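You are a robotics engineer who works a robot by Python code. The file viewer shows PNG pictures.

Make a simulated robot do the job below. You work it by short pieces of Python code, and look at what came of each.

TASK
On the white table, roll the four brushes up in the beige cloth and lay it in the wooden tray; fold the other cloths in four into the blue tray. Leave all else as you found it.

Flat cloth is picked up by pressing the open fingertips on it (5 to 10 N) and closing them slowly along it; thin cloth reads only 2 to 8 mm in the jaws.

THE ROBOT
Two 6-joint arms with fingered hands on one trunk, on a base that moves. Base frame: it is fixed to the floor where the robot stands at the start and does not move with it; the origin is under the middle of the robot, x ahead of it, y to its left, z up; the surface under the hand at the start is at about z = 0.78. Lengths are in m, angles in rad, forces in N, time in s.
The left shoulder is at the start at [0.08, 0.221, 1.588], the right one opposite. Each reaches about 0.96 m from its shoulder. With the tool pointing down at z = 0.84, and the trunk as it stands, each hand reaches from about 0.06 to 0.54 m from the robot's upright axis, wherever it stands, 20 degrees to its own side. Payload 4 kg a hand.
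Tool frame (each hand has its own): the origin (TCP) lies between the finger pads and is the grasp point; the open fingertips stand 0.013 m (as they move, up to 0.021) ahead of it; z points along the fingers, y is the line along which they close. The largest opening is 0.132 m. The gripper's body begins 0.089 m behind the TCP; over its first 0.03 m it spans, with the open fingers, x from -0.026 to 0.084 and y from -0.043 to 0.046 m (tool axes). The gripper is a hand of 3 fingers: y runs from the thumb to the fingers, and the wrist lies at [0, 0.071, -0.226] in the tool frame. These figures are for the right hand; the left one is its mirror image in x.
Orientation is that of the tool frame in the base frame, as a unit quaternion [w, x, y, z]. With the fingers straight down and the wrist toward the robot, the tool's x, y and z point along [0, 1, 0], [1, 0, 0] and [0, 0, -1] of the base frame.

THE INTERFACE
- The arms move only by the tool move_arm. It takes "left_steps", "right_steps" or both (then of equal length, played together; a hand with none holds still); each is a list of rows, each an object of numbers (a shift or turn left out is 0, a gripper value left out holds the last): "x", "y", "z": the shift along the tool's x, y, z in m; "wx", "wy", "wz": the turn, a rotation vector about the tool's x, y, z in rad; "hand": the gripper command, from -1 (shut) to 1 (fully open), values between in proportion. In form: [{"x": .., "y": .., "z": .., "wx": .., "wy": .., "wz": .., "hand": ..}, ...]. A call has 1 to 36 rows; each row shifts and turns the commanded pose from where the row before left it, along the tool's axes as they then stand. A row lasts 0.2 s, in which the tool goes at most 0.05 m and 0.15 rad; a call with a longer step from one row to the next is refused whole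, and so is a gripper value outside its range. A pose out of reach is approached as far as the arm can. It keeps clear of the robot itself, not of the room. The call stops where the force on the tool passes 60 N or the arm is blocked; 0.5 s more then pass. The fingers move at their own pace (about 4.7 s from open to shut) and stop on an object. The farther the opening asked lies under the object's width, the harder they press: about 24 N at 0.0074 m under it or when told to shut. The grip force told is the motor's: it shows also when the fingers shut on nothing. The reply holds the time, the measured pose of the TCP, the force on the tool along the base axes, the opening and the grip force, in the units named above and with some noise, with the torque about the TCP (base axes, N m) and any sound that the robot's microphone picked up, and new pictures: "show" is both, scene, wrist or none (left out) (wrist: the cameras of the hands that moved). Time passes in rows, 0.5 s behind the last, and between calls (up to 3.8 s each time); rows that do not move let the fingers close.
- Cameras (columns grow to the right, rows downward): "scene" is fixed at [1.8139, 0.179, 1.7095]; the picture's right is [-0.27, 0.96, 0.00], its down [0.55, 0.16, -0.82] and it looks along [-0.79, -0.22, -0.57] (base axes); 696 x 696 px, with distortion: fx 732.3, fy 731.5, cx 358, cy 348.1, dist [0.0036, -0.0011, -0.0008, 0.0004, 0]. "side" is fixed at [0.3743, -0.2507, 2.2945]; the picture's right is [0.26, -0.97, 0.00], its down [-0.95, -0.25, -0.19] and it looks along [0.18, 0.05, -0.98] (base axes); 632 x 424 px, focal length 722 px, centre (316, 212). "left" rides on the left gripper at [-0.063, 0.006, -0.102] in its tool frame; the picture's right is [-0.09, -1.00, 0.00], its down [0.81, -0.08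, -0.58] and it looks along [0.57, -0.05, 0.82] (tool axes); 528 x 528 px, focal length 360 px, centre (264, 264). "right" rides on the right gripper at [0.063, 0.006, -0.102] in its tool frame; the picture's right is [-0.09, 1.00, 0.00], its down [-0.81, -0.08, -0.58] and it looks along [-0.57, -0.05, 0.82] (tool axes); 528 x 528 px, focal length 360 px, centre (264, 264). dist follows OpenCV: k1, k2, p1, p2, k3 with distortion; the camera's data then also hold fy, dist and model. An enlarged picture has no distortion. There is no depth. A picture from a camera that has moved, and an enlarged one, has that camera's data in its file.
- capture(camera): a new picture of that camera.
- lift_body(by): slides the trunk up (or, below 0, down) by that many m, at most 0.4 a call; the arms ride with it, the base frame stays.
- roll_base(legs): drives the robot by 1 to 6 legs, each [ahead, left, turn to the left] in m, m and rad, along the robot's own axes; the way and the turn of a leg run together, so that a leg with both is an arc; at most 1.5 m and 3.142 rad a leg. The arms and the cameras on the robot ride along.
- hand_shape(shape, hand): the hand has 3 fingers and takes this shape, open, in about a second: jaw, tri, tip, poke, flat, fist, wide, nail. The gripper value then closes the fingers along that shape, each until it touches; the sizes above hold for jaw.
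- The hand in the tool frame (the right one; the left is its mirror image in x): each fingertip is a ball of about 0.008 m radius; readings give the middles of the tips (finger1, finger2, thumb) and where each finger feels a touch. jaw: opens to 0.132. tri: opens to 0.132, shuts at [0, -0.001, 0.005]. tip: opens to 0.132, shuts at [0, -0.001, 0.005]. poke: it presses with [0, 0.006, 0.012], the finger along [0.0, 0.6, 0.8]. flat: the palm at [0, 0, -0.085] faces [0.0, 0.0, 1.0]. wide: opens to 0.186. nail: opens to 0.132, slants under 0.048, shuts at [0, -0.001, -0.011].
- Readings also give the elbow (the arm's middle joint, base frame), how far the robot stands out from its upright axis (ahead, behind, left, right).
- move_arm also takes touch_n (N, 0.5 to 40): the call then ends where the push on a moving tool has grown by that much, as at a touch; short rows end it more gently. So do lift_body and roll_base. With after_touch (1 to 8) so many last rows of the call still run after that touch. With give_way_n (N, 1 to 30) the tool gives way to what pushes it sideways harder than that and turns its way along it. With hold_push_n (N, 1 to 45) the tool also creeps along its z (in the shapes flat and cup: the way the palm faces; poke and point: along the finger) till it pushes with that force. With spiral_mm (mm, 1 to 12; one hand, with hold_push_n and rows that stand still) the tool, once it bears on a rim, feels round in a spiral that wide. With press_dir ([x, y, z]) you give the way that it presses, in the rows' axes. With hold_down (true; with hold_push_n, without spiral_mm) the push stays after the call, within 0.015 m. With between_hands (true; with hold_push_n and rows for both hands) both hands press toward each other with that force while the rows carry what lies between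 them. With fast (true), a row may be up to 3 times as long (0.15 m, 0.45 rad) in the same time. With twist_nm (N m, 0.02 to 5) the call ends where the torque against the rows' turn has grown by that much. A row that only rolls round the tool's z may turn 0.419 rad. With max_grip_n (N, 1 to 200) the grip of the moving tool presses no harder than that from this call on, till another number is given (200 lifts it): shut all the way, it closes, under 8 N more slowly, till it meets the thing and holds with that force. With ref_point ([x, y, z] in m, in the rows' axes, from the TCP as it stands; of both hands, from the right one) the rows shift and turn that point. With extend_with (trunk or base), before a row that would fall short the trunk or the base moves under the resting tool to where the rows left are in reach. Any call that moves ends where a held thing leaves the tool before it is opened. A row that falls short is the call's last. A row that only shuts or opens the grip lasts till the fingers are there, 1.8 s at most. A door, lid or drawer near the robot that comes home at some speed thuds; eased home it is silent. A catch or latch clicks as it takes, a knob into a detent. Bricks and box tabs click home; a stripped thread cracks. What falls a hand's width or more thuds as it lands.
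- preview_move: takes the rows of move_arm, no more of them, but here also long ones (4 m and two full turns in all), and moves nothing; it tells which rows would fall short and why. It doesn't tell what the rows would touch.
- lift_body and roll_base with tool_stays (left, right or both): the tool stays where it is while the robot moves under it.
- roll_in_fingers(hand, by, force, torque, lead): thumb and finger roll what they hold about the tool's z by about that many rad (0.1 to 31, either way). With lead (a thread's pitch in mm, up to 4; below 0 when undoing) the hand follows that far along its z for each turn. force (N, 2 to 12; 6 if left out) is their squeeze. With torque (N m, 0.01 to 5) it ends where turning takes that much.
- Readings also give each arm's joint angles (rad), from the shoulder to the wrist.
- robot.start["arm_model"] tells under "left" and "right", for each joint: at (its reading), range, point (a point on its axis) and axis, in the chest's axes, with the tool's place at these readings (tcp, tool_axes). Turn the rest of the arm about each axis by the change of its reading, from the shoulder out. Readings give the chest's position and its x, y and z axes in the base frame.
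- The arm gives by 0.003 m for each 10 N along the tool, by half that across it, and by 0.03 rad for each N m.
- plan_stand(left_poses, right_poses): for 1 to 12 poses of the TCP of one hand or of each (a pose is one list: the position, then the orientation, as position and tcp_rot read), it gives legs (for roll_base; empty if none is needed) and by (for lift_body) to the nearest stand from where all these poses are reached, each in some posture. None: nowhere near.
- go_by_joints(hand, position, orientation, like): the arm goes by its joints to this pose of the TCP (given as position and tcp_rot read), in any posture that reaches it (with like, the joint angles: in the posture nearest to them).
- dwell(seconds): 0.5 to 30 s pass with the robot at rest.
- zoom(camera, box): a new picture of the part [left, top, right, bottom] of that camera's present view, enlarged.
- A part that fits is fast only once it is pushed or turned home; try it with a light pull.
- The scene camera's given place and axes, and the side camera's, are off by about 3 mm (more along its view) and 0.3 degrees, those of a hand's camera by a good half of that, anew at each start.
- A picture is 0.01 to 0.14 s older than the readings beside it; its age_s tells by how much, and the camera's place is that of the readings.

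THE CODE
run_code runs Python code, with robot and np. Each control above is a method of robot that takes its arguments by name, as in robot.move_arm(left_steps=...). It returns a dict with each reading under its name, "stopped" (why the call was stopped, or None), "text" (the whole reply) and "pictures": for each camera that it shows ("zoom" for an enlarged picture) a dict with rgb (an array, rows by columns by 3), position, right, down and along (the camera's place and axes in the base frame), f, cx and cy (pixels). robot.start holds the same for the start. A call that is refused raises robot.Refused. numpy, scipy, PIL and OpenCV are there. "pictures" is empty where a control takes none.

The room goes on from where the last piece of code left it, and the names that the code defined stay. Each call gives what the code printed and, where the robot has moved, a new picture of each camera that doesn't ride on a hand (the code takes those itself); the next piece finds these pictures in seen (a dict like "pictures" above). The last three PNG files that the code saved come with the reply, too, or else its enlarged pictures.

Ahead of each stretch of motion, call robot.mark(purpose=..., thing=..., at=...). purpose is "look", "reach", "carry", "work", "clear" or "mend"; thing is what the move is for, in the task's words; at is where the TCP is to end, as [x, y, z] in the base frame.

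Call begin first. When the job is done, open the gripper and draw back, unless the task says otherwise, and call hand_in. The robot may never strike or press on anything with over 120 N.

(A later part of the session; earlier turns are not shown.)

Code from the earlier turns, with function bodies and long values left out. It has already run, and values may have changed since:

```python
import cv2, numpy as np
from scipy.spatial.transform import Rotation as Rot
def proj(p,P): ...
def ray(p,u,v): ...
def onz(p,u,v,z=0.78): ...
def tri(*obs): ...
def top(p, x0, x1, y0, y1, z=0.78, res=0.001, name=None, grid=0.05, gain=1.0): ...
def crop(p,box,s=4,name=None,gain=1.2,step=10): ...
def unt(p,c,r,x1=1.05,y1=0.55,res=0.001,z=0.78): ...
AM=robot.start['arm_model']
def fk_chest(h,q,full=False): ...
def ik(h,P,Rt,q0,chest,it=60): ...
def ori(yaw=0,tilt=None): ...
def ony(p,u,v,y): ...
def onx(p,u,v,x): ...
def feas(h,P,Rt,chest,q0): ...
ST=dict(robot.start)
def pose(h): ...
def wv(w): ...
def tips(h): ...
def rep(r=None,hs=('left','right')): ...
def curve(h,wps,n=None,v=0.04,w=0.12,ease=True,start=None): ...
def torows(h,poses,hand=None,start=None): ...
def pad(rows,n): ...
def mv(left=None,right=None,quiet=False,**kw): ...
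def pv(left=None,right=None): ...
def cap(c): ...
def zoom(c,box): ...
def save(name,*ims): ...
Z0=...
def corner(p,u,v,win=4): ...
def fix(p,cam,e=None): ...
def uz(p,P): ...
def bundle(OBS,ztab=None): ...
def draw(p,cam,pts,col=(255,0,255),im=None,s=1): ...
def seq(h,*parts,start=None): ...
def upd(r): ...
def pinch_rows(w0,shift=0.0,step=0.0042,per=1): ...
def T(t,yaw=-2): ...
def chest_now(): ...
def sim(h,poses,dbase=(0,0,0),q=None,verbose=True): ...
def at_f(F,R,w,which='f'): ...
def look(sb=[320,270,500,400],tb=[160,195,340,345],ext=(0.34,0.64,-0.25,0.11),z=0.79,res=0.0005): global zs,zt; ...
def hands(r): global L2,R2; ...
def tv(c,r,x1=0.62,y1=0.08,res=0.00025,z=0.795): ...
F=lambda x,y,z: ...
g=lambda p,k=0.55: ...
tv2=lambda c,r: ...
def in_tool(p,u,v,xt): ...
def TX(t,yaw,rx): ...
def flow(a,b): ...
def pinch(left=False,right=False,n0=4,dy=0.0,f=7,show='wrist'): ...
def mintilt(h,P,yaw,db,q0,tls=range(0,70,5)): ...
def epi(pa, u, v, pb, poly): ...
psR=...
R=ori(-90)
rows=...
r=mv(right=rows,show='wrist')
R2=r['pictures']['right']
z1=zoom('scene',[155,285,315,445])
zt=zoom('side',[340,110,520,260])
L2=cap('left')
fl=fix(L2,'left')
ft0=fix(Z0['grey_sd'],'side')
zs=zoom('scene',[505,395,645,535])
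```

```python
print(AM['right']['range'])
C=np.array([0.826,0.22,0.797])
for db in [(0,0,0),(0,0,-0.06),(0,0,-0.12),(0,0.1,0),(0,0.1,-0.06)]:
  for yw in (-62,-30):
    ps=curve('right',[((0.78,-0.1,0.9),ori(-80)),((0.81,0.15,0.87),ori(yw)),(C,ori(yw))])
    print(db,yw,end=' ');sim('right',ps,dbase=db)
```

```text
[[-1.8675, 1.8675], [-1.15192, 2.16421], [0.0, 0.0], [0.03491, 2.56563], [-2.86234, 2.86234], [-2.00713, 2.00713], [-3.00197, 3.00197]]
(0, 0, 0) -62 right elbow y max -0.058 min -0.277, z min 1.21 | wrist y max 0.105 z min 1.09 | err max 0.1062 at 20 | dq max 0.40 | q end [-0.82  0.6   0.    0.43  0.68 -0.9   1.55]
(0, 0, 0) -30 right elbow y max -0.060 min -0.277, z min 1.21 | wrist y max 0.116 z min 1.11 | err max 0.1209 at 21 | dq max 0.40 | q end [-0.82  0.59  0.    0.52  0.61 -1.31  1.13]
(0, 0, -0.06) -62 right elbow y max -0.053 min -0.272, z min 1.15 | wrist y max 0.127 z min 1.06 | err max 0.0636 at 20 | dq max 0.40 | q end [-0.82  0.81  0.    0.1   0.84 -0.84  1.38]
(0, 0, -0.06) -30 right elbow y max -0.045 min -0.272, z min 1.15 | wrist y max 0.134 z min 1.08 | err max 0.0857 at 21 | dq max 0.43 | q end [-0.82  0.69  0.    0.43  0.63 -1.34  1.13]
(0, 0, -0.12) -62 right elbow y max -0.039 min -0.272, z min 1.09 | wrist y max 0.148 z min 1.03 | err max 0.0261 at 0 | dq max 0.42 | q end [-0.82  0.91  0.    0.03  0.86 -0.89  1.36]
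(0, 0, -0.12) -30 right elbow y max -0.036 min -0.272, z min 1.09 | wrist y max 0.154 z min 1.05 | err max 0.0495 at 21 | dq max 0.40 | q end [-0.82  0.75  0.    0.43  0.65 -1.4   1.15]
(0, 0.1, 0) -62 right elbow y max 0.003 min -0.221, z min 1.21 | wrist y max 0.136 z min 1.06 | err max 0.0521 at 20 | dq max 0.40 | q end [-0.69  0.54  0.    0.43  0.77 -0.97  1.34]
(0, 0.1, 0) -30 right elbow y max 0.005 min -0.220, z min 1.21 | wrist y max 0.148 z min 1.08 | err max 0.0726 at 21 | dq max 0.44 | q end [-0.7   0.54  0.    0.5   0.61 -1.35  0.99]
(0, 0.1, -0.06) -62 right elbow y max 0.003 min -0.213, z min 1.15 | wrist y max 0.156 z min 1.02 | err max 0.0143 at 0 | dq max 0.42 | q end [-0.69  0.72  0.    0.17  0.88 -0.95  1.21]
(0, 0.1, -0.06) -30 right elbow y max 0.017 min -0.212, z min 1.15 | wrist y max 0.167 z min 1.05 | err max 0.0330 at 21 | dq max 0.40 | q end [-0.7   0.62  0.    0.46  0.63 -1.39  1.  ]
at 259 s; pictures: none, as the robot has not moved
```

```python
C=np.array([0.8215,0.2305,0.7975]);RC=ori(-107)
for dz in (-0.10,-0.12,-0.14):
    psR=curve('right',[((0.77,-0.15,0.94),ori(-95)),((0.815,0.2,0.865-dz),RC)])
    psL=curve('left',[((0.70,0.24,0.96),ori(60,[0,-12,0])),((0.665,0.28,0.875-dz),ori(35,[0,-25,0]))],n=len(psR))
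    print(dz,len(psR))
    qR,_,_,_=sim('right',psR);qL,_,_,_=sim('left',psL)
    st=(psR[-1][0]+[0,0,dz],RC)
    qR,_,_,_=sim('right',curve('right',[(C+[0,0,0.03],RC),(C,RC)],start=st),dbase=(0,0,dz),q=qR)
    sim('right',curve('right',[((0.825,0.2,0.82),ori(-100)),((0.84,-0.02,0.83),ori(-50,[0,-5,0]))],start=(C,RC)),dbase=(0,0,dz),q=qR)
    st=(psL[-1][0]+[0,0,dz],psL[-1][1])
    sim('left',curve('left',[((0.80,0.22,0.86),ori(45,[0,-15,0])),((0.85,0.19,0.797),ori(50))],start=st),dbase=(0,0,dz),q=qL)
    print(min(np.linalg.norm(a[0]-b[0]) for a,b in zip(psL,psR)))
```

```text
-0.1 19
right elbow y max -0.126 min -0.276, z min 1.21 | wrist y max 0.132 z min 1.12 | err max 0.0000 at 9 | dq max 0.12 | q end [-0.88  0.43  0.    1.05  0.34 -0.85  2.6 ]
left elbow y max 0.167 min 0.089, z min 1.21 | wrist y max 0.320 z min 1.11 | err max 0.0120 at 12 | dq max 0.11 | q end [ 0.75 -0.43  0.    2.04  0.18 -1.98 -0.18]
right elbow y max -0.044 min -0.102, z min 1.18 | wrist y max 0.163 z min 1.02 | err max 0.0009 at 2 | dq max 0.39 | q end [-0.91  0.77  0.    0.21  0.65 -0.4   2.23]
right elbow y max -0.084 min -0.220, z min 1.13 | wrist y max 0.148 z min 1.04 | err max 0.0002 at 1 | dq max 0.18 | q end [-0.46  0.22  0.    1.26  0.64 -1.6   1.27]
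left elbow y max 0.190 min 0.106, z min 1.11 | wrist y max 0.313 z min 1.02 | err max 0.0015 at 2 | dq max 0.19 | q end [ 0.17  0.21  0.    1.17  0.46 -1.91  0.74]
0.17029386365926386
-0.12 19
right elbow y max -0.128 min -0.276, z min 1.21 | wrist y max 0.132 z min 1.12 | err max 0.0000 at 9 | dq max 0.13 | q end [-0.88  0.42  0.    1.13  0.32 -0.91  2.62]
left elbow y max 0.167 min 0.088, z min 1.21 | wrist y max 0.321 z min 1.11 | err max 0.0230 at 13 | dq max 0.10 | q end [ 0.75 -0.43  0.    2.1   0.19 -2.01 -0.16]
right elbow y max -0.075 min -0.107, z min 1.15 | wrist y max 0.163 z min 1.02 | err max 0.0001 at 1 | dq max 0.21 | q end [-0.91  0.63  0.    0.57  0.45 -0.58  2.47]
right elbow y max -0.096 min -0.221, z min 1.11 | wrist y max 0.148 z min 1.04 | err max 0.0002 at 0 | dq max 0.14 | q end [-0.46  0.21  0.    1.33  0.64 -1.65  1.31]
left elbow y max 0.189 min 0.106, z min 1.09 | wrist y max 0.313 z min 1.02 | err max 0.0228 at 2 | dq max 0.18 | q end [ 0.17  0.19  0.    1.25  0.47 -1.97  0.77]
0.17029386365926377
-0.14 19
right elbow y max -0.130 min -0.276, z min 1.21 | wrist y max 0.132 z min 1.12 | err max 0.0000 at 9 | dq max 0.13 | q end [-0.88  0.41  0.    1.2   0.31 -0.97  2.65]
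left elbow y max 0.167 min 0.088, z min 1.21 | wrist y max 0.321 z min 1.11 | err max 0.0364 at 15 | dq max 0.10 | q end [ 0.75 -0.43  0.    2.16  0.19 -2.01 -0.15]
right elbow y max -0.087 min -0.111, z min 1.13 | wrist y max 0.163 z min 1.02 | err max 0.0001 at 1 | dq max 0.18 | q end [-0.91  0.57  0.    0.73  0.39 -0.68  2.54]
right elbow y max -0.103 min -0.222, z min 1.09 | wrist y max 0.148 z min 1.04 | err max 0.0000 at 0 | dq max 0.14 | q end [-0.46  0.2   0.    1.4   0.64 -1.7   1.35]
left elbow y max 0.188 min 0.106, z min 1.07 | wrist y max 0.313 z min 1.02 | err max 0.0451 at 2 | dq max 0.18 | q end [ 0.17  0.18  0.    1.33  0.48 -2.01  0.8 ]
0.17029386365926397
at 259 s; pictures: none, as the robot has not moved
```

```python
dz=-0.11
psR=curve('right',[((0.77,-0.15,0.94),ori(-95)),((0.817,0.215,0.865-dz),RC)],n=18)
psL=curve('left',[((0.71,0.225,0.95),ori(64,[0,-17,0])),((0.67,0.265,0.875-dz),ori(42,[0,-30,0]))],n=12);psL=psL+[psL[-1]]*6
sim('right',psR);sim('left',psL)
r=pv(left=torows('left',psL),right=torows('right',psR))
if 'fall short' not in r['text']:
    robot.mark(purpose='reach',thing='grey cloth',at=[0.817,0.215,0.865])
    r=mv(left=torows('left',psL,wv(0.026)),right=torows('right',psR,wv(0.026)))
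    r=upd(robot.lift_body(by=dz));rep(r);print(ST['left_elbow'])
    L2=cap('left');R2=cap('right');save('h.png',g(L2,0.6),g(R2,0.6))
```

```text
right elbow y max -0.114 min -0.276, z min 1.21 | wrist y max 0.147 z min 1.12 | err max 0.0000 at 8 | dq max 0.13 | q end [-0.89  0.47  0.    1.02  0.33 -0.85  2.62]
left elbow y max 0.166 min 0.072, z min 1.21 | wrist y max 0.312 z min 1.12 | err max 0.0000 at 6 | dq max 0.15 | q end [ 0.78 -0.48  0.    2.08  0.31 -1.93 -0.11]
left hand would fall short: row 10, 11, 12 (row 10: the arm would meet the robot's body; short by 0.006 m and 0.052 rad; no clear posture reaches the last pose from here; it does with the base 0.1 m ahead and 0.0 to the left; it does with the tool turned by [-0.175, -0.175, -0.105] rad about the base axes; with extend_with the robot looks for a place from which the rows are in reach)
left fingertips at the last pose, as now bent (base frame): [[0.696, 0.273, 0.993], [0.681, 0.291, 0.985], [0.655, 0.248, 0.971]]
right fingertips at the last pose, as now bent (base frame): [[0.825, 0.191, 0.97], [0.802, 0.198, 0.969], [0.826, 0.236, 0.971]]
at 259 s; pictures: scene, side
```

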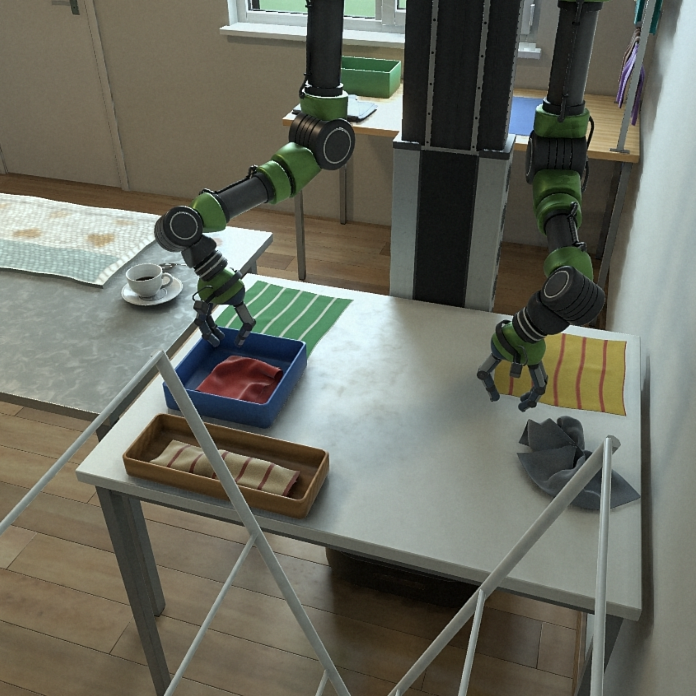

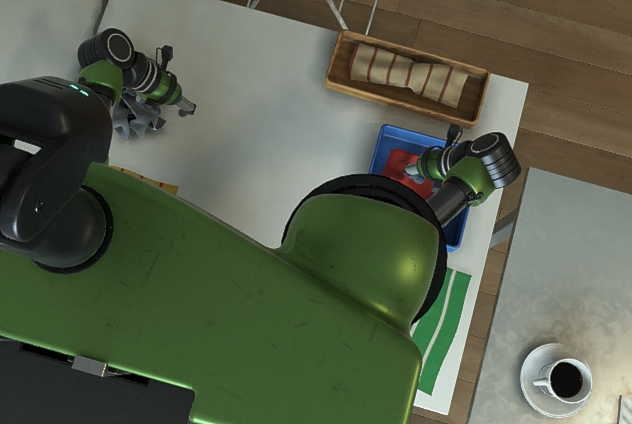

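```python
psL=curve('left',[((0.71,0.19,0.95),ori(68,[0,-14,0])),((0.665,0.215,0.875-dz),ori(50,[0,-24,0]))],n=12);psL=psL+[psL[-1]]*6
sim('left',psL)
r=pv(left=torows('left',psL),right=torows('right',psR))
if 'fall short' not in r['text']:
    robot.mark(purpose='reach',thing='grey cloth',at=[0.817,0.215,0.865])
    r=mv(left=torows('left',psL,wv(0.026)),right=torows('right',psR,wv(0.026)))
    r=upd(robot.lift_body(by=dz));rep(r);print(ST['left_elbow'])
    L2=cap('left');R2=cap('right');save('h.png',g(L2,0.6),g(R2,0.6))
```

```text
left elbow y max 0.166 min 0.087, z min 1.21 | wrist y max 0.269 z min 1.12 | err max 0.0001 at 0 | dq max 0.11 | q end [ 0.57 -0.53  0.    2.12  0.42 -1.91  0.27]
left hand would fall short: row 9, 10, 11, 12 (row 9: the arm would meet the robot's body; short by 0.013 m and 0.07 rad; no clear posture reaches the last pose from here; it does with the base 0.0 m ahead and 0.1 to the left; it does with the tool turned by [0.157, 0.209, 0.07] rad about the base axes; with extend_with the robot looks for a place from which the rows are in reach)
left fingertips at the last pose, as now bent (base frame): [[0.69, 0.227, 0.989], [0.673, 0.242, 0.983], [0.651, 0.195, 0.974]]
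right fingertips at the last pose, as now bent (base frame): [[0.825, 0.191, 0.97], [0.802, 0.198, 0.969], [0.826, 0.236, 0.971]]
at 259 s; pictures: scene, side
```

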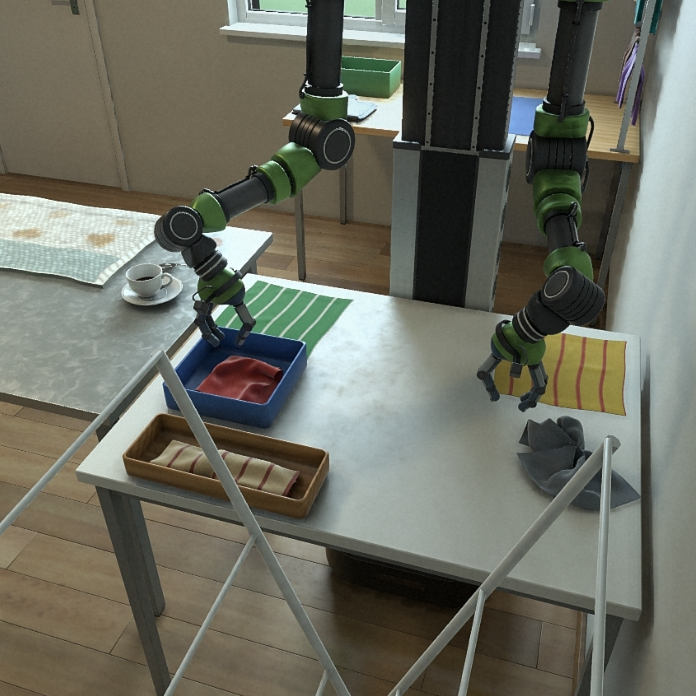

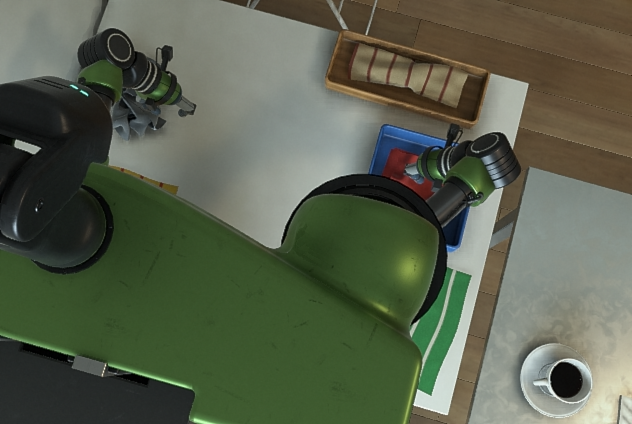

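```python
for P,yw,tl in [((0.675,0.19),30,33),((0.68,0.2),10,40),((0.67,0.18),55,20),((0.70,0.28),30,35),((0.69,0.30),5,40)]:
    psL=curve('left',[((*P,0.875-dz),ori(yw,[0,-tl,0]))],n=16);psL=psL+[psL[-1]]*2
    print(P,yw,tl);q,e,E,W=sim('left',psL);print(E[-1],W[-1])
    r=robot.preview_move(left_steps=torows('left',psL),right_steps=torows('right',psR));print(r['text'][:160])
```

```text
(0.675, 0.19) 30 33
left elbow y max 0.167 min 0.105, z min 1.21 | wrist y max 0.230 z min 1.11 | err max 0.0001 at 0 | dq max 0.10 | q end [ 0.37 -0.62  0.    2.15  0.29 -1.7   0.08]
[0.2847 0.1053 1.2567] [0.6034 0.2253 1.2075]
left hand would fall short: row 13, 14, 15, 16 (row 13: the arm would meet the robot's body; short by 0.003 m and 0.035 rad; no clear posture reaches the last p
(0.68, 0.2) 10 40
left elbow y max 0.167 min 0.109, z min 1.21 | wrist y max 0.228 z min 1.11 | err max 0.0001 at 0 | dq max 0.12 | q end [ 0.32 -0.67  0.    2.16  0.11 -1.52 -0.18]
[0.2662 0.1093 1.2664] [0.5883 0.2122 1.2025]
left hand would fall short: row 15, 16 (row 15: the arm would meet the robot's body; short by 0.006 m and 0.07 rad; no clear posture reaches the last pose from 
(0.67, 0.18) 55 20
left elbow y max 0.167 min 0.114, z min 1.21 | wrist y max 0.238 z min 1.11 | err max 0.0002 at 14 | dq max 0.06 | q end [ 0.38 -0.53  0.    2.12  0.5  -1.86  0.57]
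[0.3115 0.1136 1.2424] [0.6309 0.2377 1.2109]
left hand would fall short: row 14, 15, 16 (row 14: the arm would meet the robot's body; short by 0.008 m and 0.035 rad; no clear posture reaches the last pose 
(0.7, 0.28) 30 35
left elbow y max 0.167 min 0.087, z min 1.21 | wrist y max 0.315 z min 1.11 | err max 0.0001 at 0 | dq max 0.13 | q end [ 0.74 -0.44  0.    2.05  0.24 -1.84 -0.27]
[0.3646 0.0869 1.2295] [0.6207 0.3153 1.2049]
every row is in reach
left fingertips at the last pose, as now bent (base frame): [[0.726, 0.282, 0.996], [0.715, 0.303, 0.99], [0.684, 0.267, 0.968]]
right fin
(0.69, 0.3) 5 40
left elbow y max 0.167 min 0.068, z min 1.21 | wrist y max 0.306 z min 1.11 | err max 0.0000 at 10 | dq max 0.17 | q end [ 0.78 -0.5   0.    2.08  0.04 -1.62 -0.7 ]
[0.3526 0.0684 1.2378] [0.5989 0.3061 1.203 ]
left hand would fall short: row 12, 13, 14, 15, 16 (row 12: the arm would meet the robot's body; short by 0.012 m and 0.105 rad; no clear posture reaches the la
at 259 s; pictures: scene, side
```

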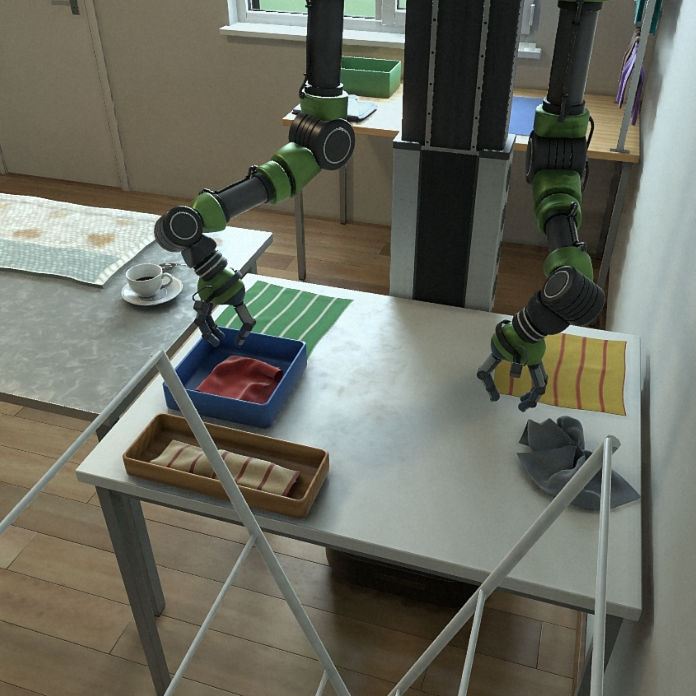

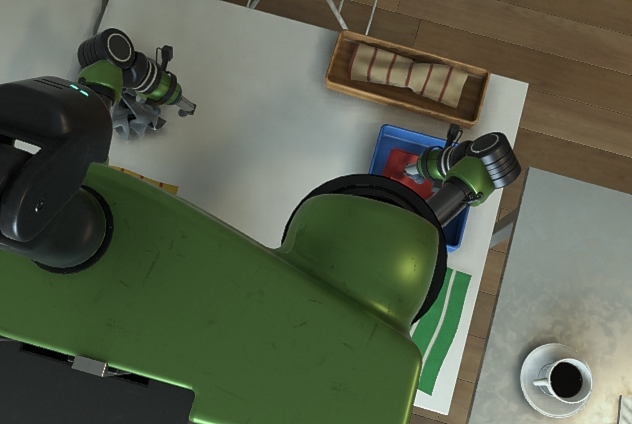

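```python
psL=curve('left',[((0.71,0.275,0.875-dz),ori(32,[0,-33,0]))],n=14);psL=psL+[psL[-1]]*4
sim('left',psL)
r=pv(left=torows('left',psL),right=torows('right',psR))
if 'fall short' not in r['text']:
    robot.mark(purpose='reach',thing='grey cloth',at=[0.817,0.215,0.865])
    r=mv(left=torows('left',psL,wv(0.026)),right=torows('right',psR,wv(0.026)))
    r=upd(robot.lift_body(by=dz));rep(r);print(ST['left_elbow'])
    L2=cap('left');R2=cap('right');save('h.png',g(L2,0.6),g(R2,0.6))
```

```text
left elbow y max 0.167 min 0.099, z min 1.21 | wrist y max 0.312 z min 1.11 | err max 0.0002 at 0 | dq max 0.14 | q end [ 0.68 -0.41  0.    2.04  0.26 -1.87 -0.17]
every row is in reach
left fingertips at the last pose, as now bent (base frame): [[0.736, 0.278, 0.995], [0.725, 0.299, 0.988], [0.693, 0.261, 0.969]]
right fingertips at the last pose, as now bent (base frame): [[0.825, 0.191, 0.97], [0.802, 0.198, 0.969], [0.826, 0.236, 0.971]]
stopped: None | t 263.4 | base [0.3777, -0.049, -0.01] chest z 1.5845
left [0.7097 0.2757 0.9841] z [ 0.55 -0.   -0.84] y [0.71 0.53 0.46] F [-0.3, 0.8, 0.2] w 0.0263 g 0.0 q [0.689, -0.422, 0.0, 2.044, 0.258, -1.866, -0.18]
    tips [[0.7335, 0.277, 0.9929], [0.7227, 0.2972, 0.9853], [0.6952, 0.2636, 0.9708]]
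right [0.8198 0.2148 0.9747] z [ 0. -0. -1.] y [-0.3  -0.95  0.  ] F [-0.5, -0.3, 0.3] w 0.0259 g 0.2 q [-0.897, 0.457, 0.0, 1.038, 0.314, -0.857, 2.632]
    tips [[0.8253, 0.1918, 0.9692], [0.8023, 0.1984, 0.9689], [0.8264, 0.236, 0.9702]]
stopped: None | t 265.5 | base [0.3777, -0.049, -0.01] chest z 1.4746
left [0.7092 0.276  0.8751] z [ 0.55 -0.   -0.84] y [0.71 0.53 0.46] F [-0.1, 0.7, 0.2] w 0.0263 g 0.1 q [0.691, -0.422, 0.0, 2.046, 0.257, -1.869, -0.182]
    tips [[0.733, 0.2773, 0.8839], [0.7222, 0.2975, 0.8763], [0.6947, 0.2639, 0.8618]]
right [0.8198 0.2144 0.8654] z [ 0. -0. -1.] y [-0.3  -0.95  0.  ] F [-0.3, 0.2, 0.8] w 0.0259 g 0.1 q [-0.895, 0.457, 0.0, 1.04, 0.312, -0.859, 2.632]
    tips [[0.8253, 0.1914, 0.8599], [0.8023, 0.198, 0.8596], [0.8264, 0.2356, 0.8609]]
[0.368, 0.096, 1.1169]
at 265 s; pictures: scene, side, h.png
```

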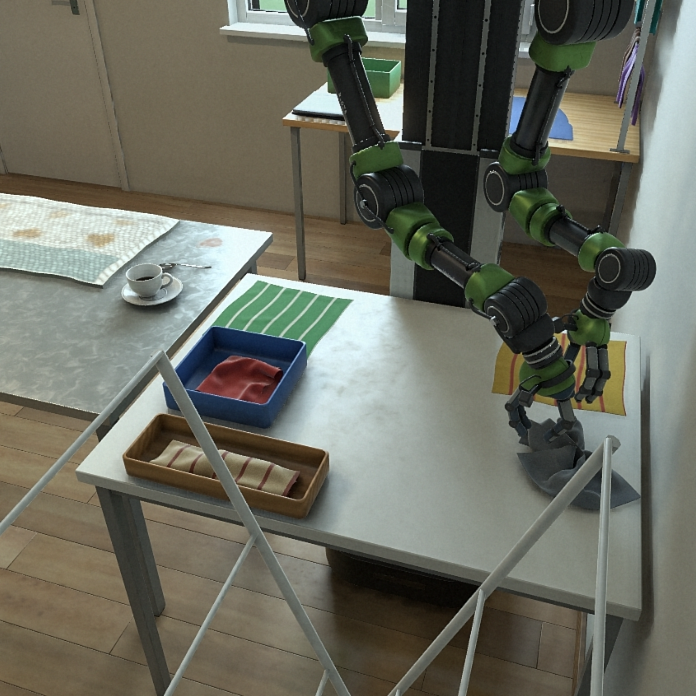

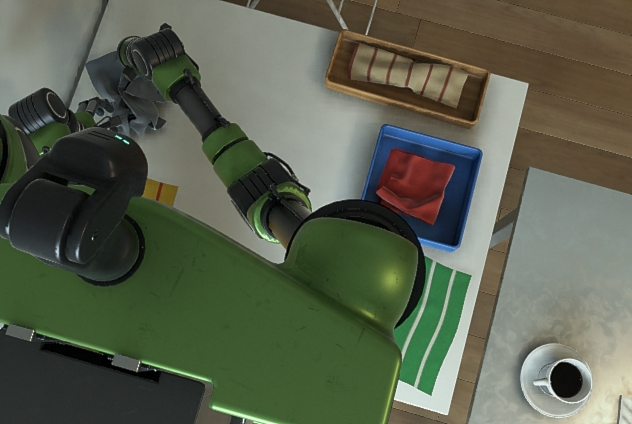

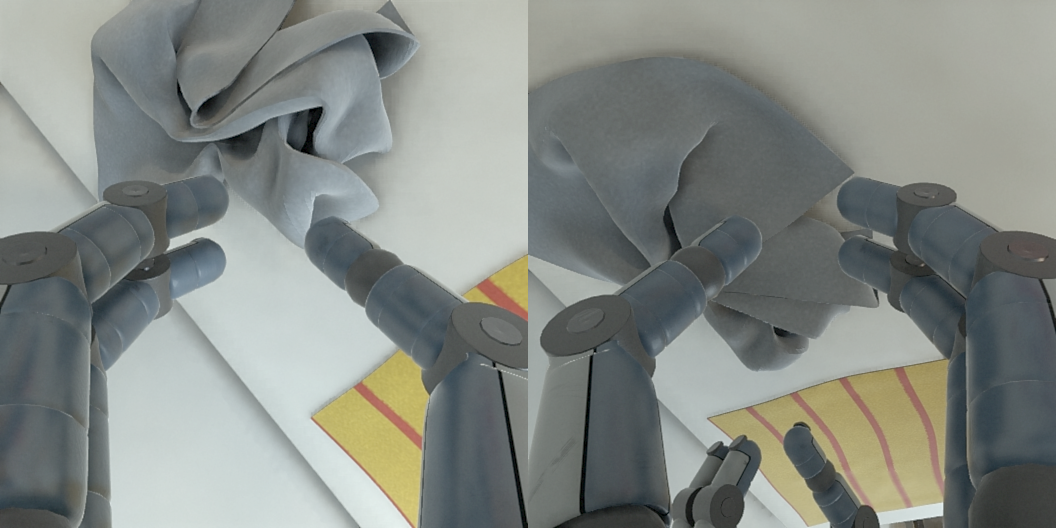

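```python
fr=fix(R2,'right');print('c1',tri((ft0,444,227),(fr,326,173)))
C=np.array([0.8225,0.2305,0.7985])
ps=curve('right',[(C+[0.001,-0.001,0.028],RC),(C,RC)],n=7)
robot.mark(purpose='reach',thing='grey cloth, corner',at=C.tolist())
r=mv(right=torows('right',ps),show='wrist');Ra=r['pictures']['right']
La=cap('left')
zs=zoom('scene',[490,385,630,525]);save('z.png',g(zs,0.6));save('h.png',g(La,0.6),g(Ra,0.6))
```

```text
c1 (array([0.8073, 0.1879, 0.7962]), [0.0006526144304940357, 0.0006526144304940625])
stopped: None | t 267.4 | base [0.3777, -0.049, -0.01] chest z 1.4745
right [0.8224 0.2306 0.7979] z [ 0.  0. -1.] y [-0.29 -0.96 -0.  ] F [-0.2, 0.1, 1.0] w 0.0259 g 0.0 q [-0.908, 0.635, 0.0, 0.525, 0.476, -0.545, 2.433]
    tips [[0.8281, 0.2077, 0.7922], [0.805, 0.2141, 0.792], [0.8289, 0.2519, 0.7935]]
at 267 s; pictures: scene, side, z.png, h.png
```

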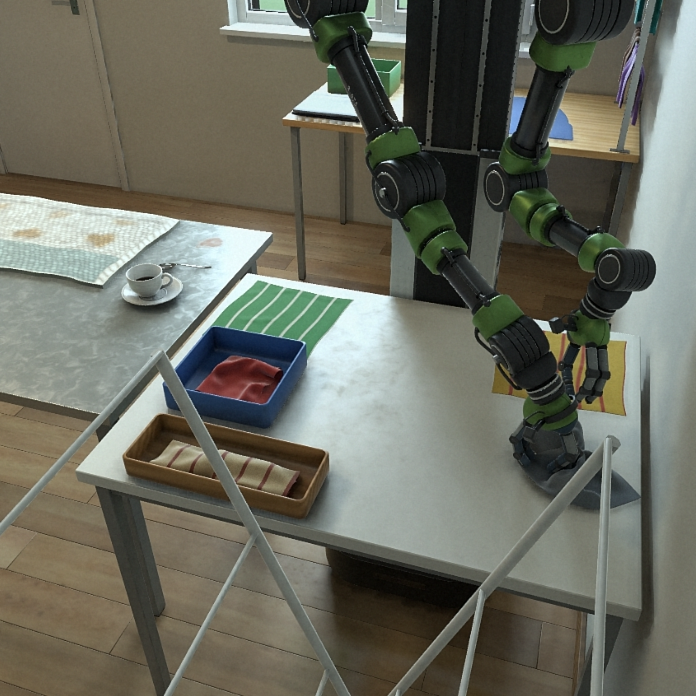

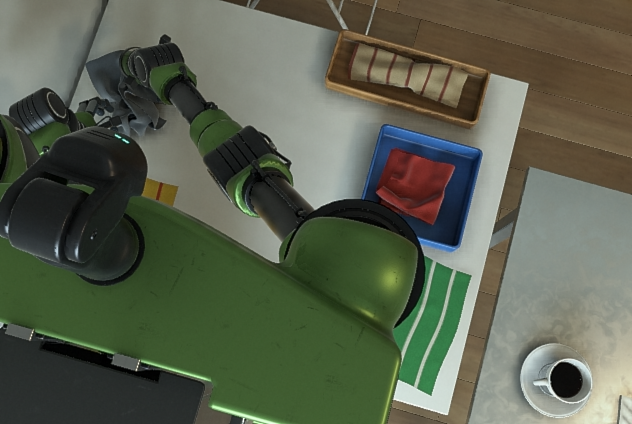

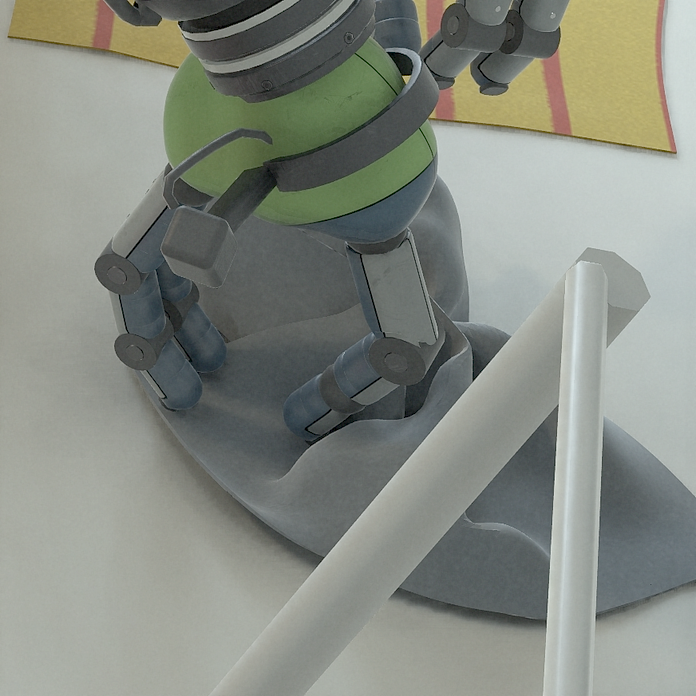

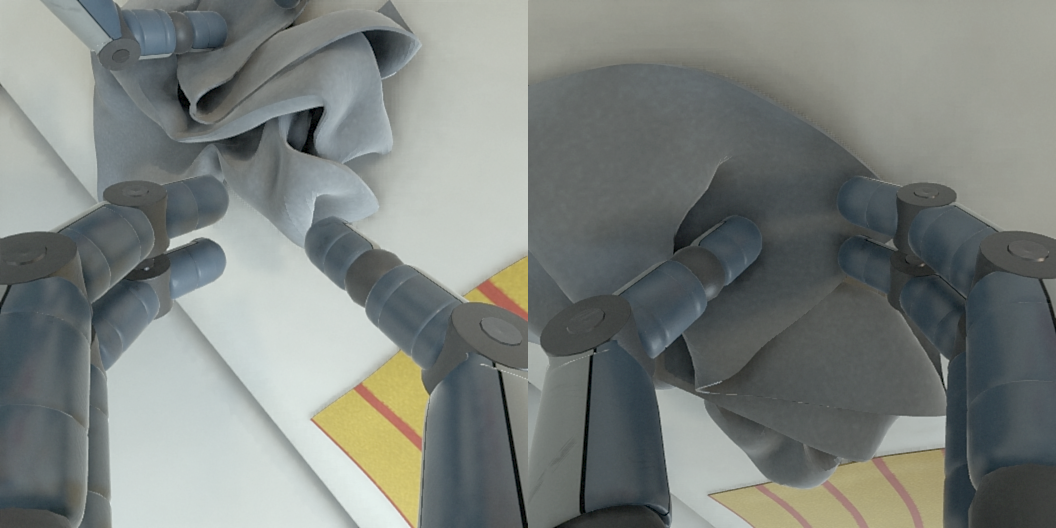

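```python
robot.mark(purpose='reach',thing='grey cloth, corner',at=C.tolist())
r=pinch(right=True,n0=3,dy=0.006);Ra=r['pictures']['right']
ps=curve('right',[((0.826,0.195,0.815),ori(-102)),((0.835,0.10,0.822),ori(-75)),((0.835,-0.03,0.822),ori(-50))],n=14)
sim('right',ps)
robot.mark(purpose='work',thing='grey cloth: draw it off the wall',at=[0.835,-0.03,0.822])
r=mv(right=torows('right',ps),show='wrist');R2=r['pictures']['right']
zs=zoom('scene',[370,345,590,565]);zt=zoom('side',[120,40,330,180]);save('z.png',g(zs,0.6),g(zt,0.6));save('h.png',g(Ra,0.6),g(R2,0.6))
```

```text
stopped: None | t 270.2 | base [0.3777, -0.049, -0.01] chest z 1.4745
right [0.8212 0.2259 0.7947] z [ 0.    0.01 -1.  ] y [-0.29 -0.96 -0.01] F [0.1, 0.0, 4.8] w 0.0 g 23.7 q [-0.902, 0.616, 0.0, 0.548, 0.48, -0.548, 2.428]
    tips [[0.832, 0.2208, 0.7907], [0.8092, 0.228, 0.79], [0.8216, 0.2252, 0.7922]]
right elbow y max -0.092 min -0.218, z min 1.12 | wrist y max 0.145 z min 1.03 | err max 0.0001 at 0 | dq max 0.13 | q end [-0.42  0.25  0.    1.22  0.67 -1.67  1.28]
stopped: None | t 273.6 | base [0.3776, -0.049, -0.01] chest z 1.4745
right [ 0.8342 -0.0318  0.8213] z [ 0.   -0.01 -1.  ] y [ 0.65 -0.76  0.01] F [-0.5, 0.6, 0.5] w 0.0 g 2.7 q [-0.424, 0.234, 0.0, 1.241, 0.661, -1.677, 1.29]
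    tips [[0.8456, -0.0267, 0.817], [0.8273, -0.0411, 0.8172], [0.8311, -0.0279, 0.8186]]
at 274 s; pictures: scene, side, z.png, h.png
```

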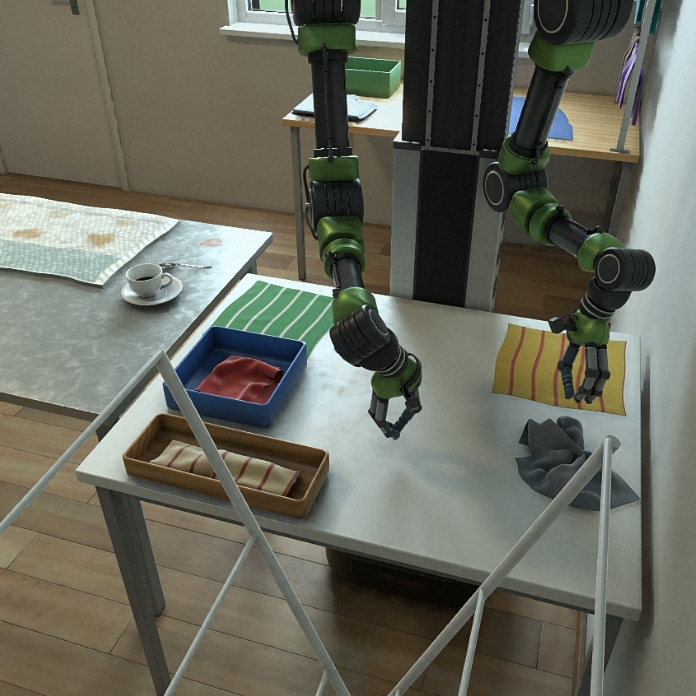

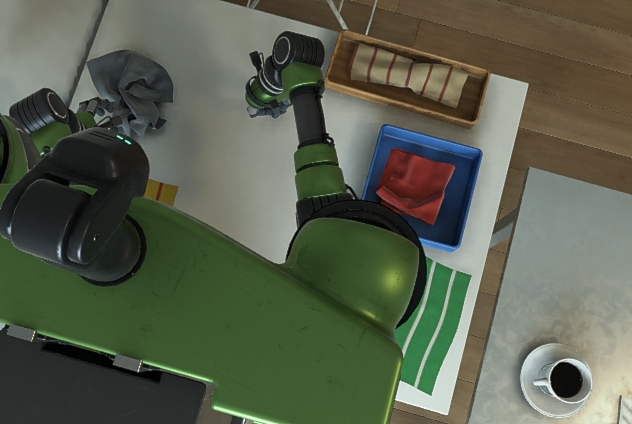

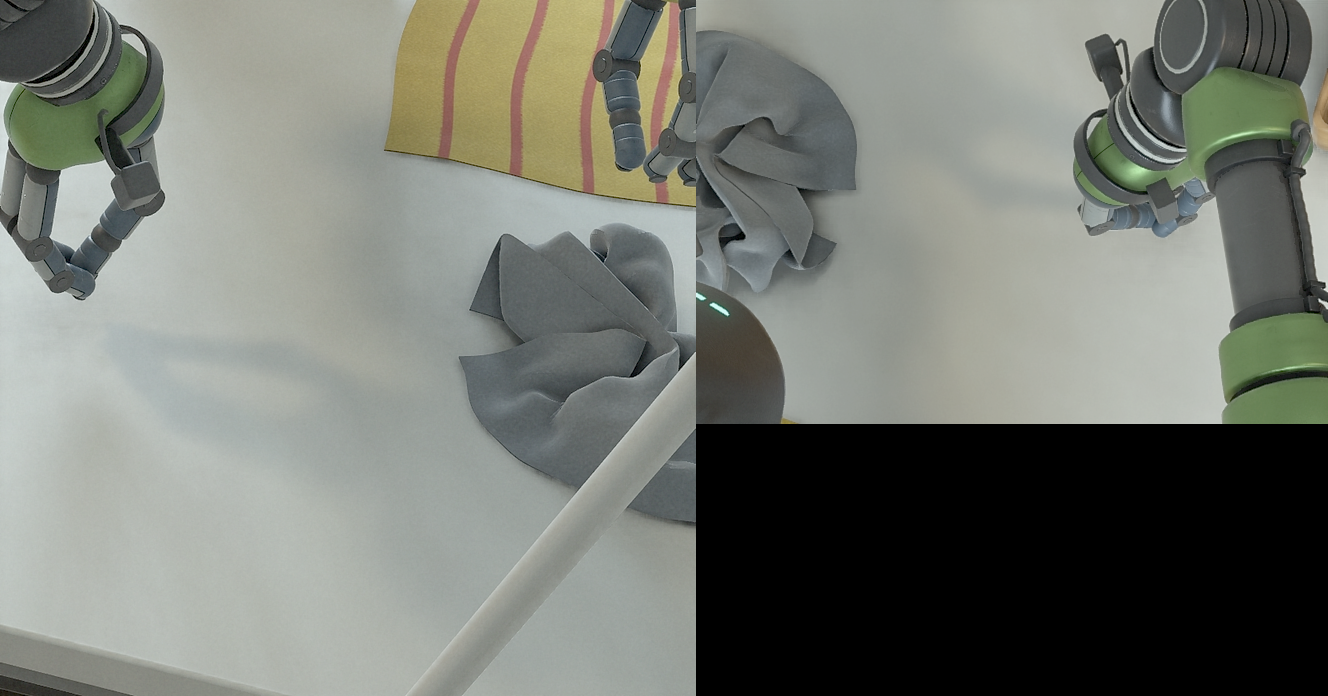

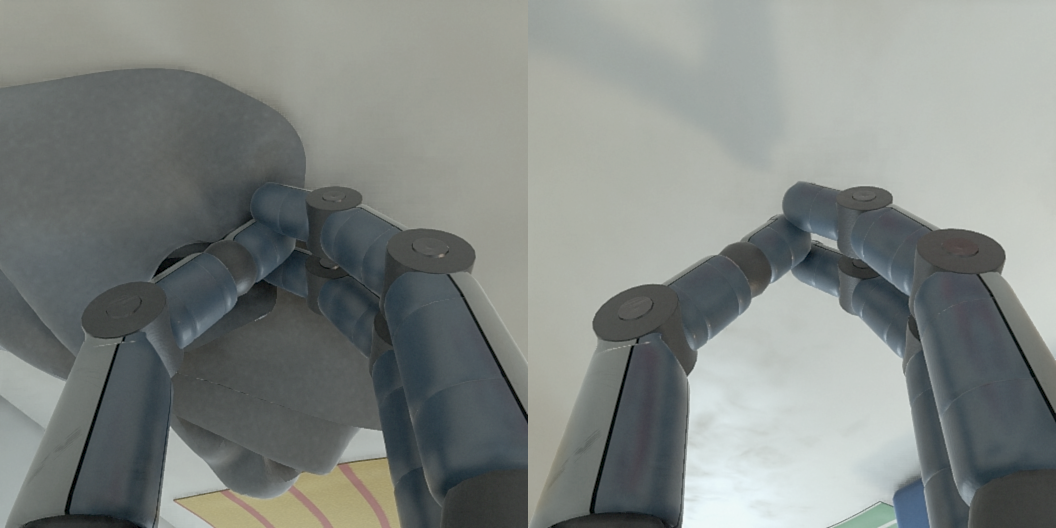

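```python
fs=fix(zs,'scene');ft=fix(zt,'side')
c1=tri((fs,459,357),(ft,160,190));print(c1)
zt2=zoom('side',[80,40,200,150]);ft2=fix(zt2,'side');L2=cap('left')
save('a.png',top(ft2,0.72,0.92,0.15,0.34,z=0.785,res=0.0003,gain=1.6,grid=0.02),g(L2,0.6))
```

```text
(array([0.8093, 0.1872, 0.7819]), [0.0001535969480314729, 0.00015359694803135924])
at 274 s; pictures: a.png
```

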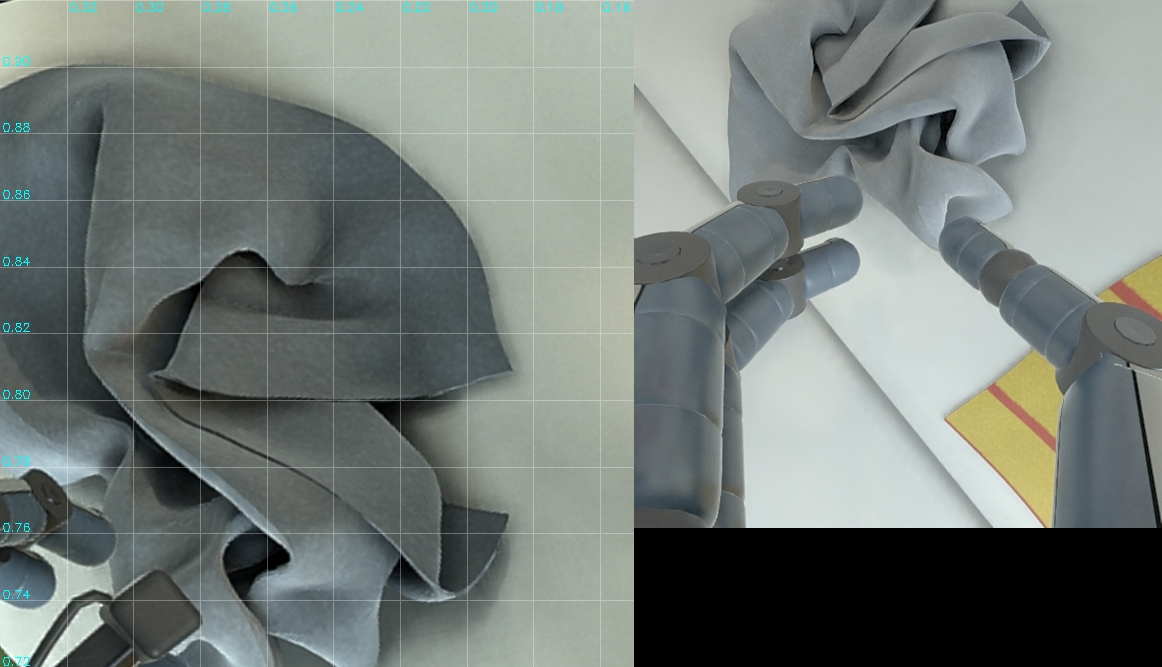

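```python
def lean(R,deg): return R@Rot.from_euler('x',deg,degrees=True).as_matrix()
RC=lean(ori(-100),2.5);C=np.array([0.828,0.2265,0.798])
ps=curve('right',[((0.833,0.10,0.85),ori(-78)),(C+[0,-0.012,0.04],RC),(C,RC)],n=14)
sim('right',ps)
robot.mark(purpose='mend',thing='grey cloth, corner',at=C.tolist())
r=mv(right=torows('right',ps,wv(0.027)))
r=mv(right=[dict(x=0.0)]*5,hold_push_n=8,show='wrist');print(r.get('right_touch'))
Ra=r['pictures']['right'];zs=zoom('scene',[490,400,610,520]);save('h.png',g(Ra,0.6),g(zs,0.6))
```

```text
right elbow y max -0.076 min -0.217, z min 1.12 | wrist y max 0.147 z min 1.02 | err max 0.0001 at 12 | dq max 0.18 | q end [-0.87  0.65  0.    0.49  0.68 -0.58  2.13]
stopped: None | t 277.1 | base [0.3777, -0.049, -0.01] chest z 1.4745
right [0.8283 0.2278 0.7987] z [ 0.01  0.05 -1.  ] y [-0.17 -0.98 -0.05] F [-0.2, -0.1, 0.5] w 0.0266 g 0.1 q [-0.873, 0.625, 0.0, 0.538, 0.663, -0.593, 2.157]
    tips [[0.8371, 0.2043, 0.7922], [0.8132, 0.21, 0.7929], [0.8328, 0.2508, 0.7962]]
stopped: None | t 278.5 | base [0.3776, -0.049, -0.01] chest z 1.4746
right [0.83   0.2292 0.796 ] z [ 0.01  0.05 -1.  ] y [-0.17 -0.98 -0.05] F [-1.9, -1.4, 8.1] w 0.0266 g 0.1 q [-0.871, 0.665, 0.0, 0.452, 0.703, -0.56, 2.11]
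    tips [[0.8376, 0.2064, 0.7901], [0.8149, 0.2114, 0.7903], [0.8338, 0.2505, 0.7927]]
None
at 279 s; pictures: scene, side, h.png
```

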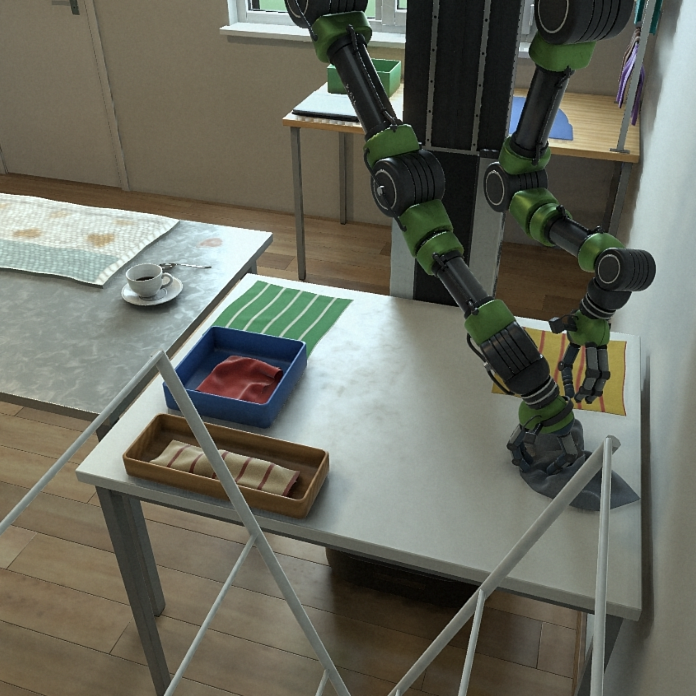

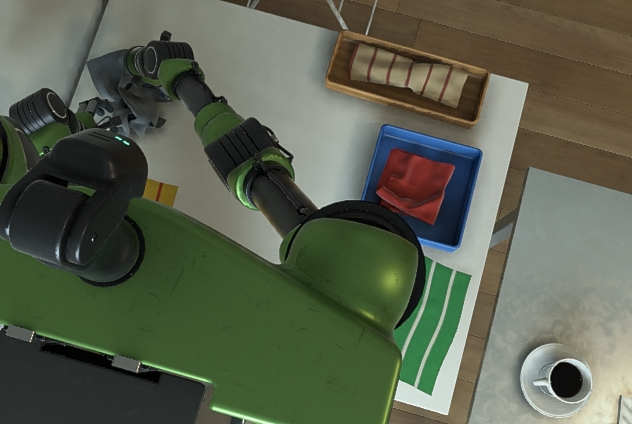

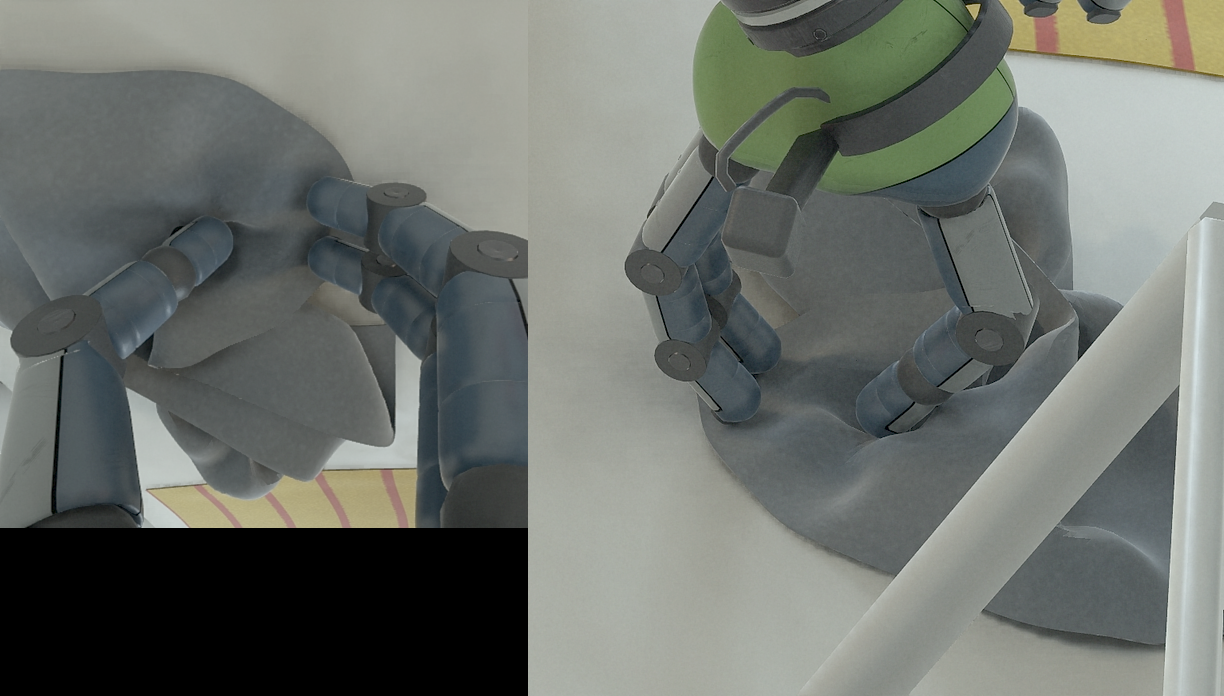

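```python
r=pinch(right=True,n0=1,f=8);print(r.get('right_touch'))
Ra=r['pictures']['right'];zs=zoom('scene',[490,400,610,520]);save('h.png',g(Ra,0.6),g(zs,0.6))
```

```text
stopped: None | t 282.1 | base [0.3776, -0.049, -0.01] chest z 1.4746
right [0.8301 0.2291 0.7939] z [ 0.01  0.05 -1.  ] y [-0.17 -0.98 -0.05] F [-1.2, -1.9, 8.5] w 0.0 g 23.6 q [-0.871, 0.674, 0.0, 0.428, 0.726, -0.546, 2.082]
    tips [[0.8411, 0.2254, 0.7905], [0.8183, 0.2297, 0.7897], [0.8305, 0.2299, 0.7919]]
None
at 282 s; pictures: scene, side, h.png
```

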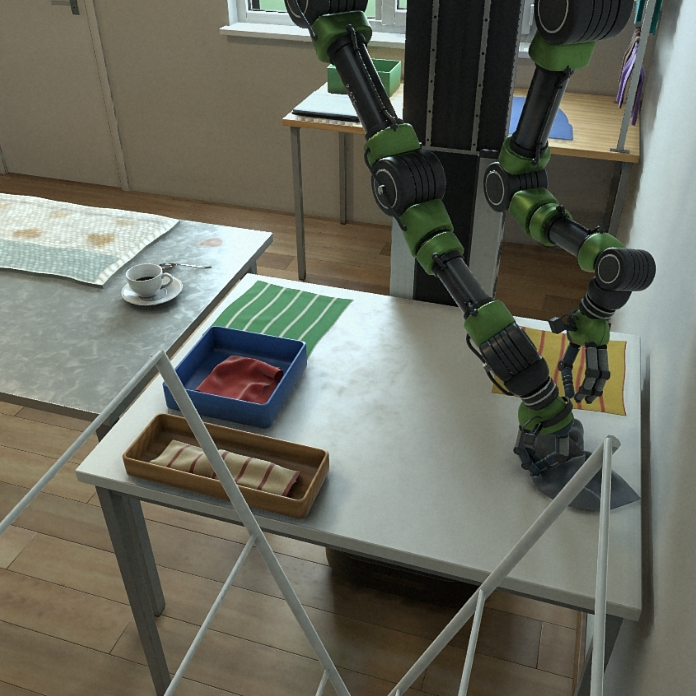

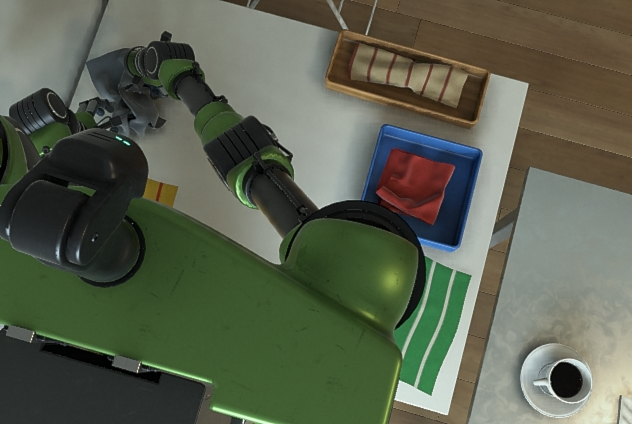

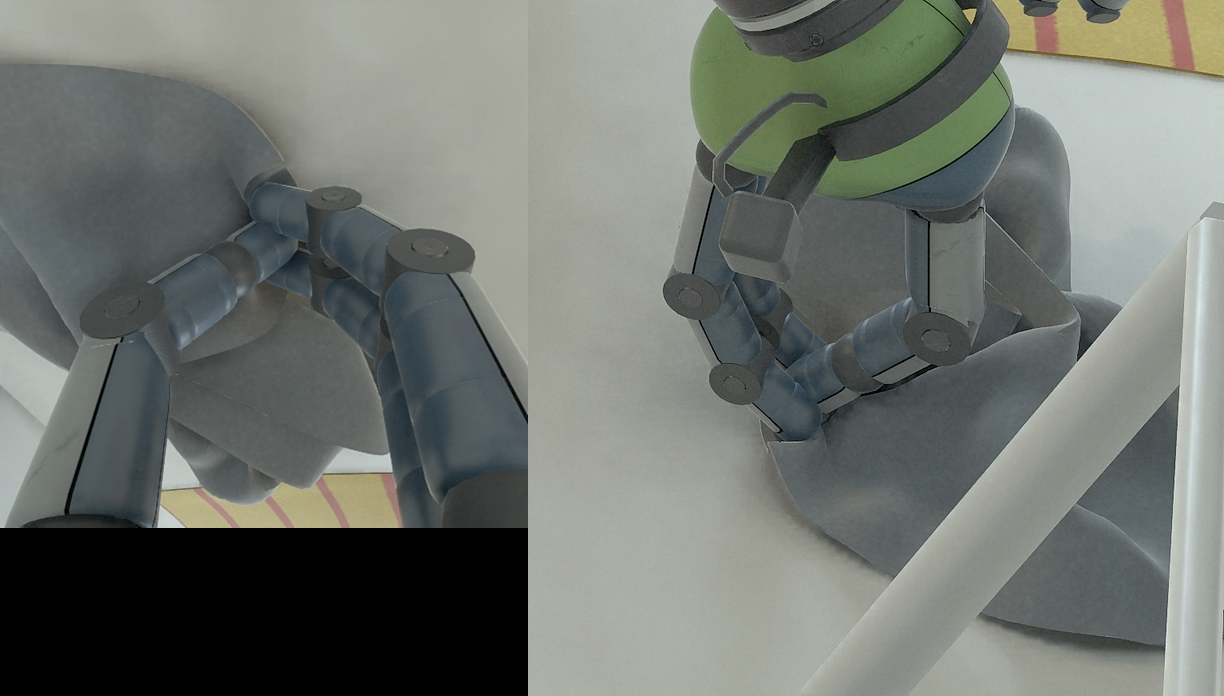

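```python
P,R=pose('right')
robot.mark(purpose='work',thing='grey cloth: lift the corner',at=(P+[0,-0.005,0.024]).tolist())
r=mv(right=seq('right',([(P+[0,-0.005,0.024],None)],3,None)),show='wrist')
Ra=r['pictures']['right'];zs=zoom('scene',[490,400,610,520]);save('h.png',g(Ra,0.6),g(zs,0.6))
```

```text
stopped: None | t 283.3 | base [0.3777, -0.049, -0.01] chest z 1.4745
right [0.8293 0.2238 0.8153] z [ 0.01  0.05 -1.  ] y [-0.17 -0.98 -0.05] F [-0.6, -0.3, 0.4] w 0.0 g 23.8 q [-0.866, 0.559, 0.0, 0.71, 0.585, -0.684, 2.253]
    tips [[0.8402, 0.2195, 0.8104], [0.8175, 0.2233, 0.811], [0.8297, 0.2263, 0.8124]]
at 284 s; pictures: scene, side, h.png
```

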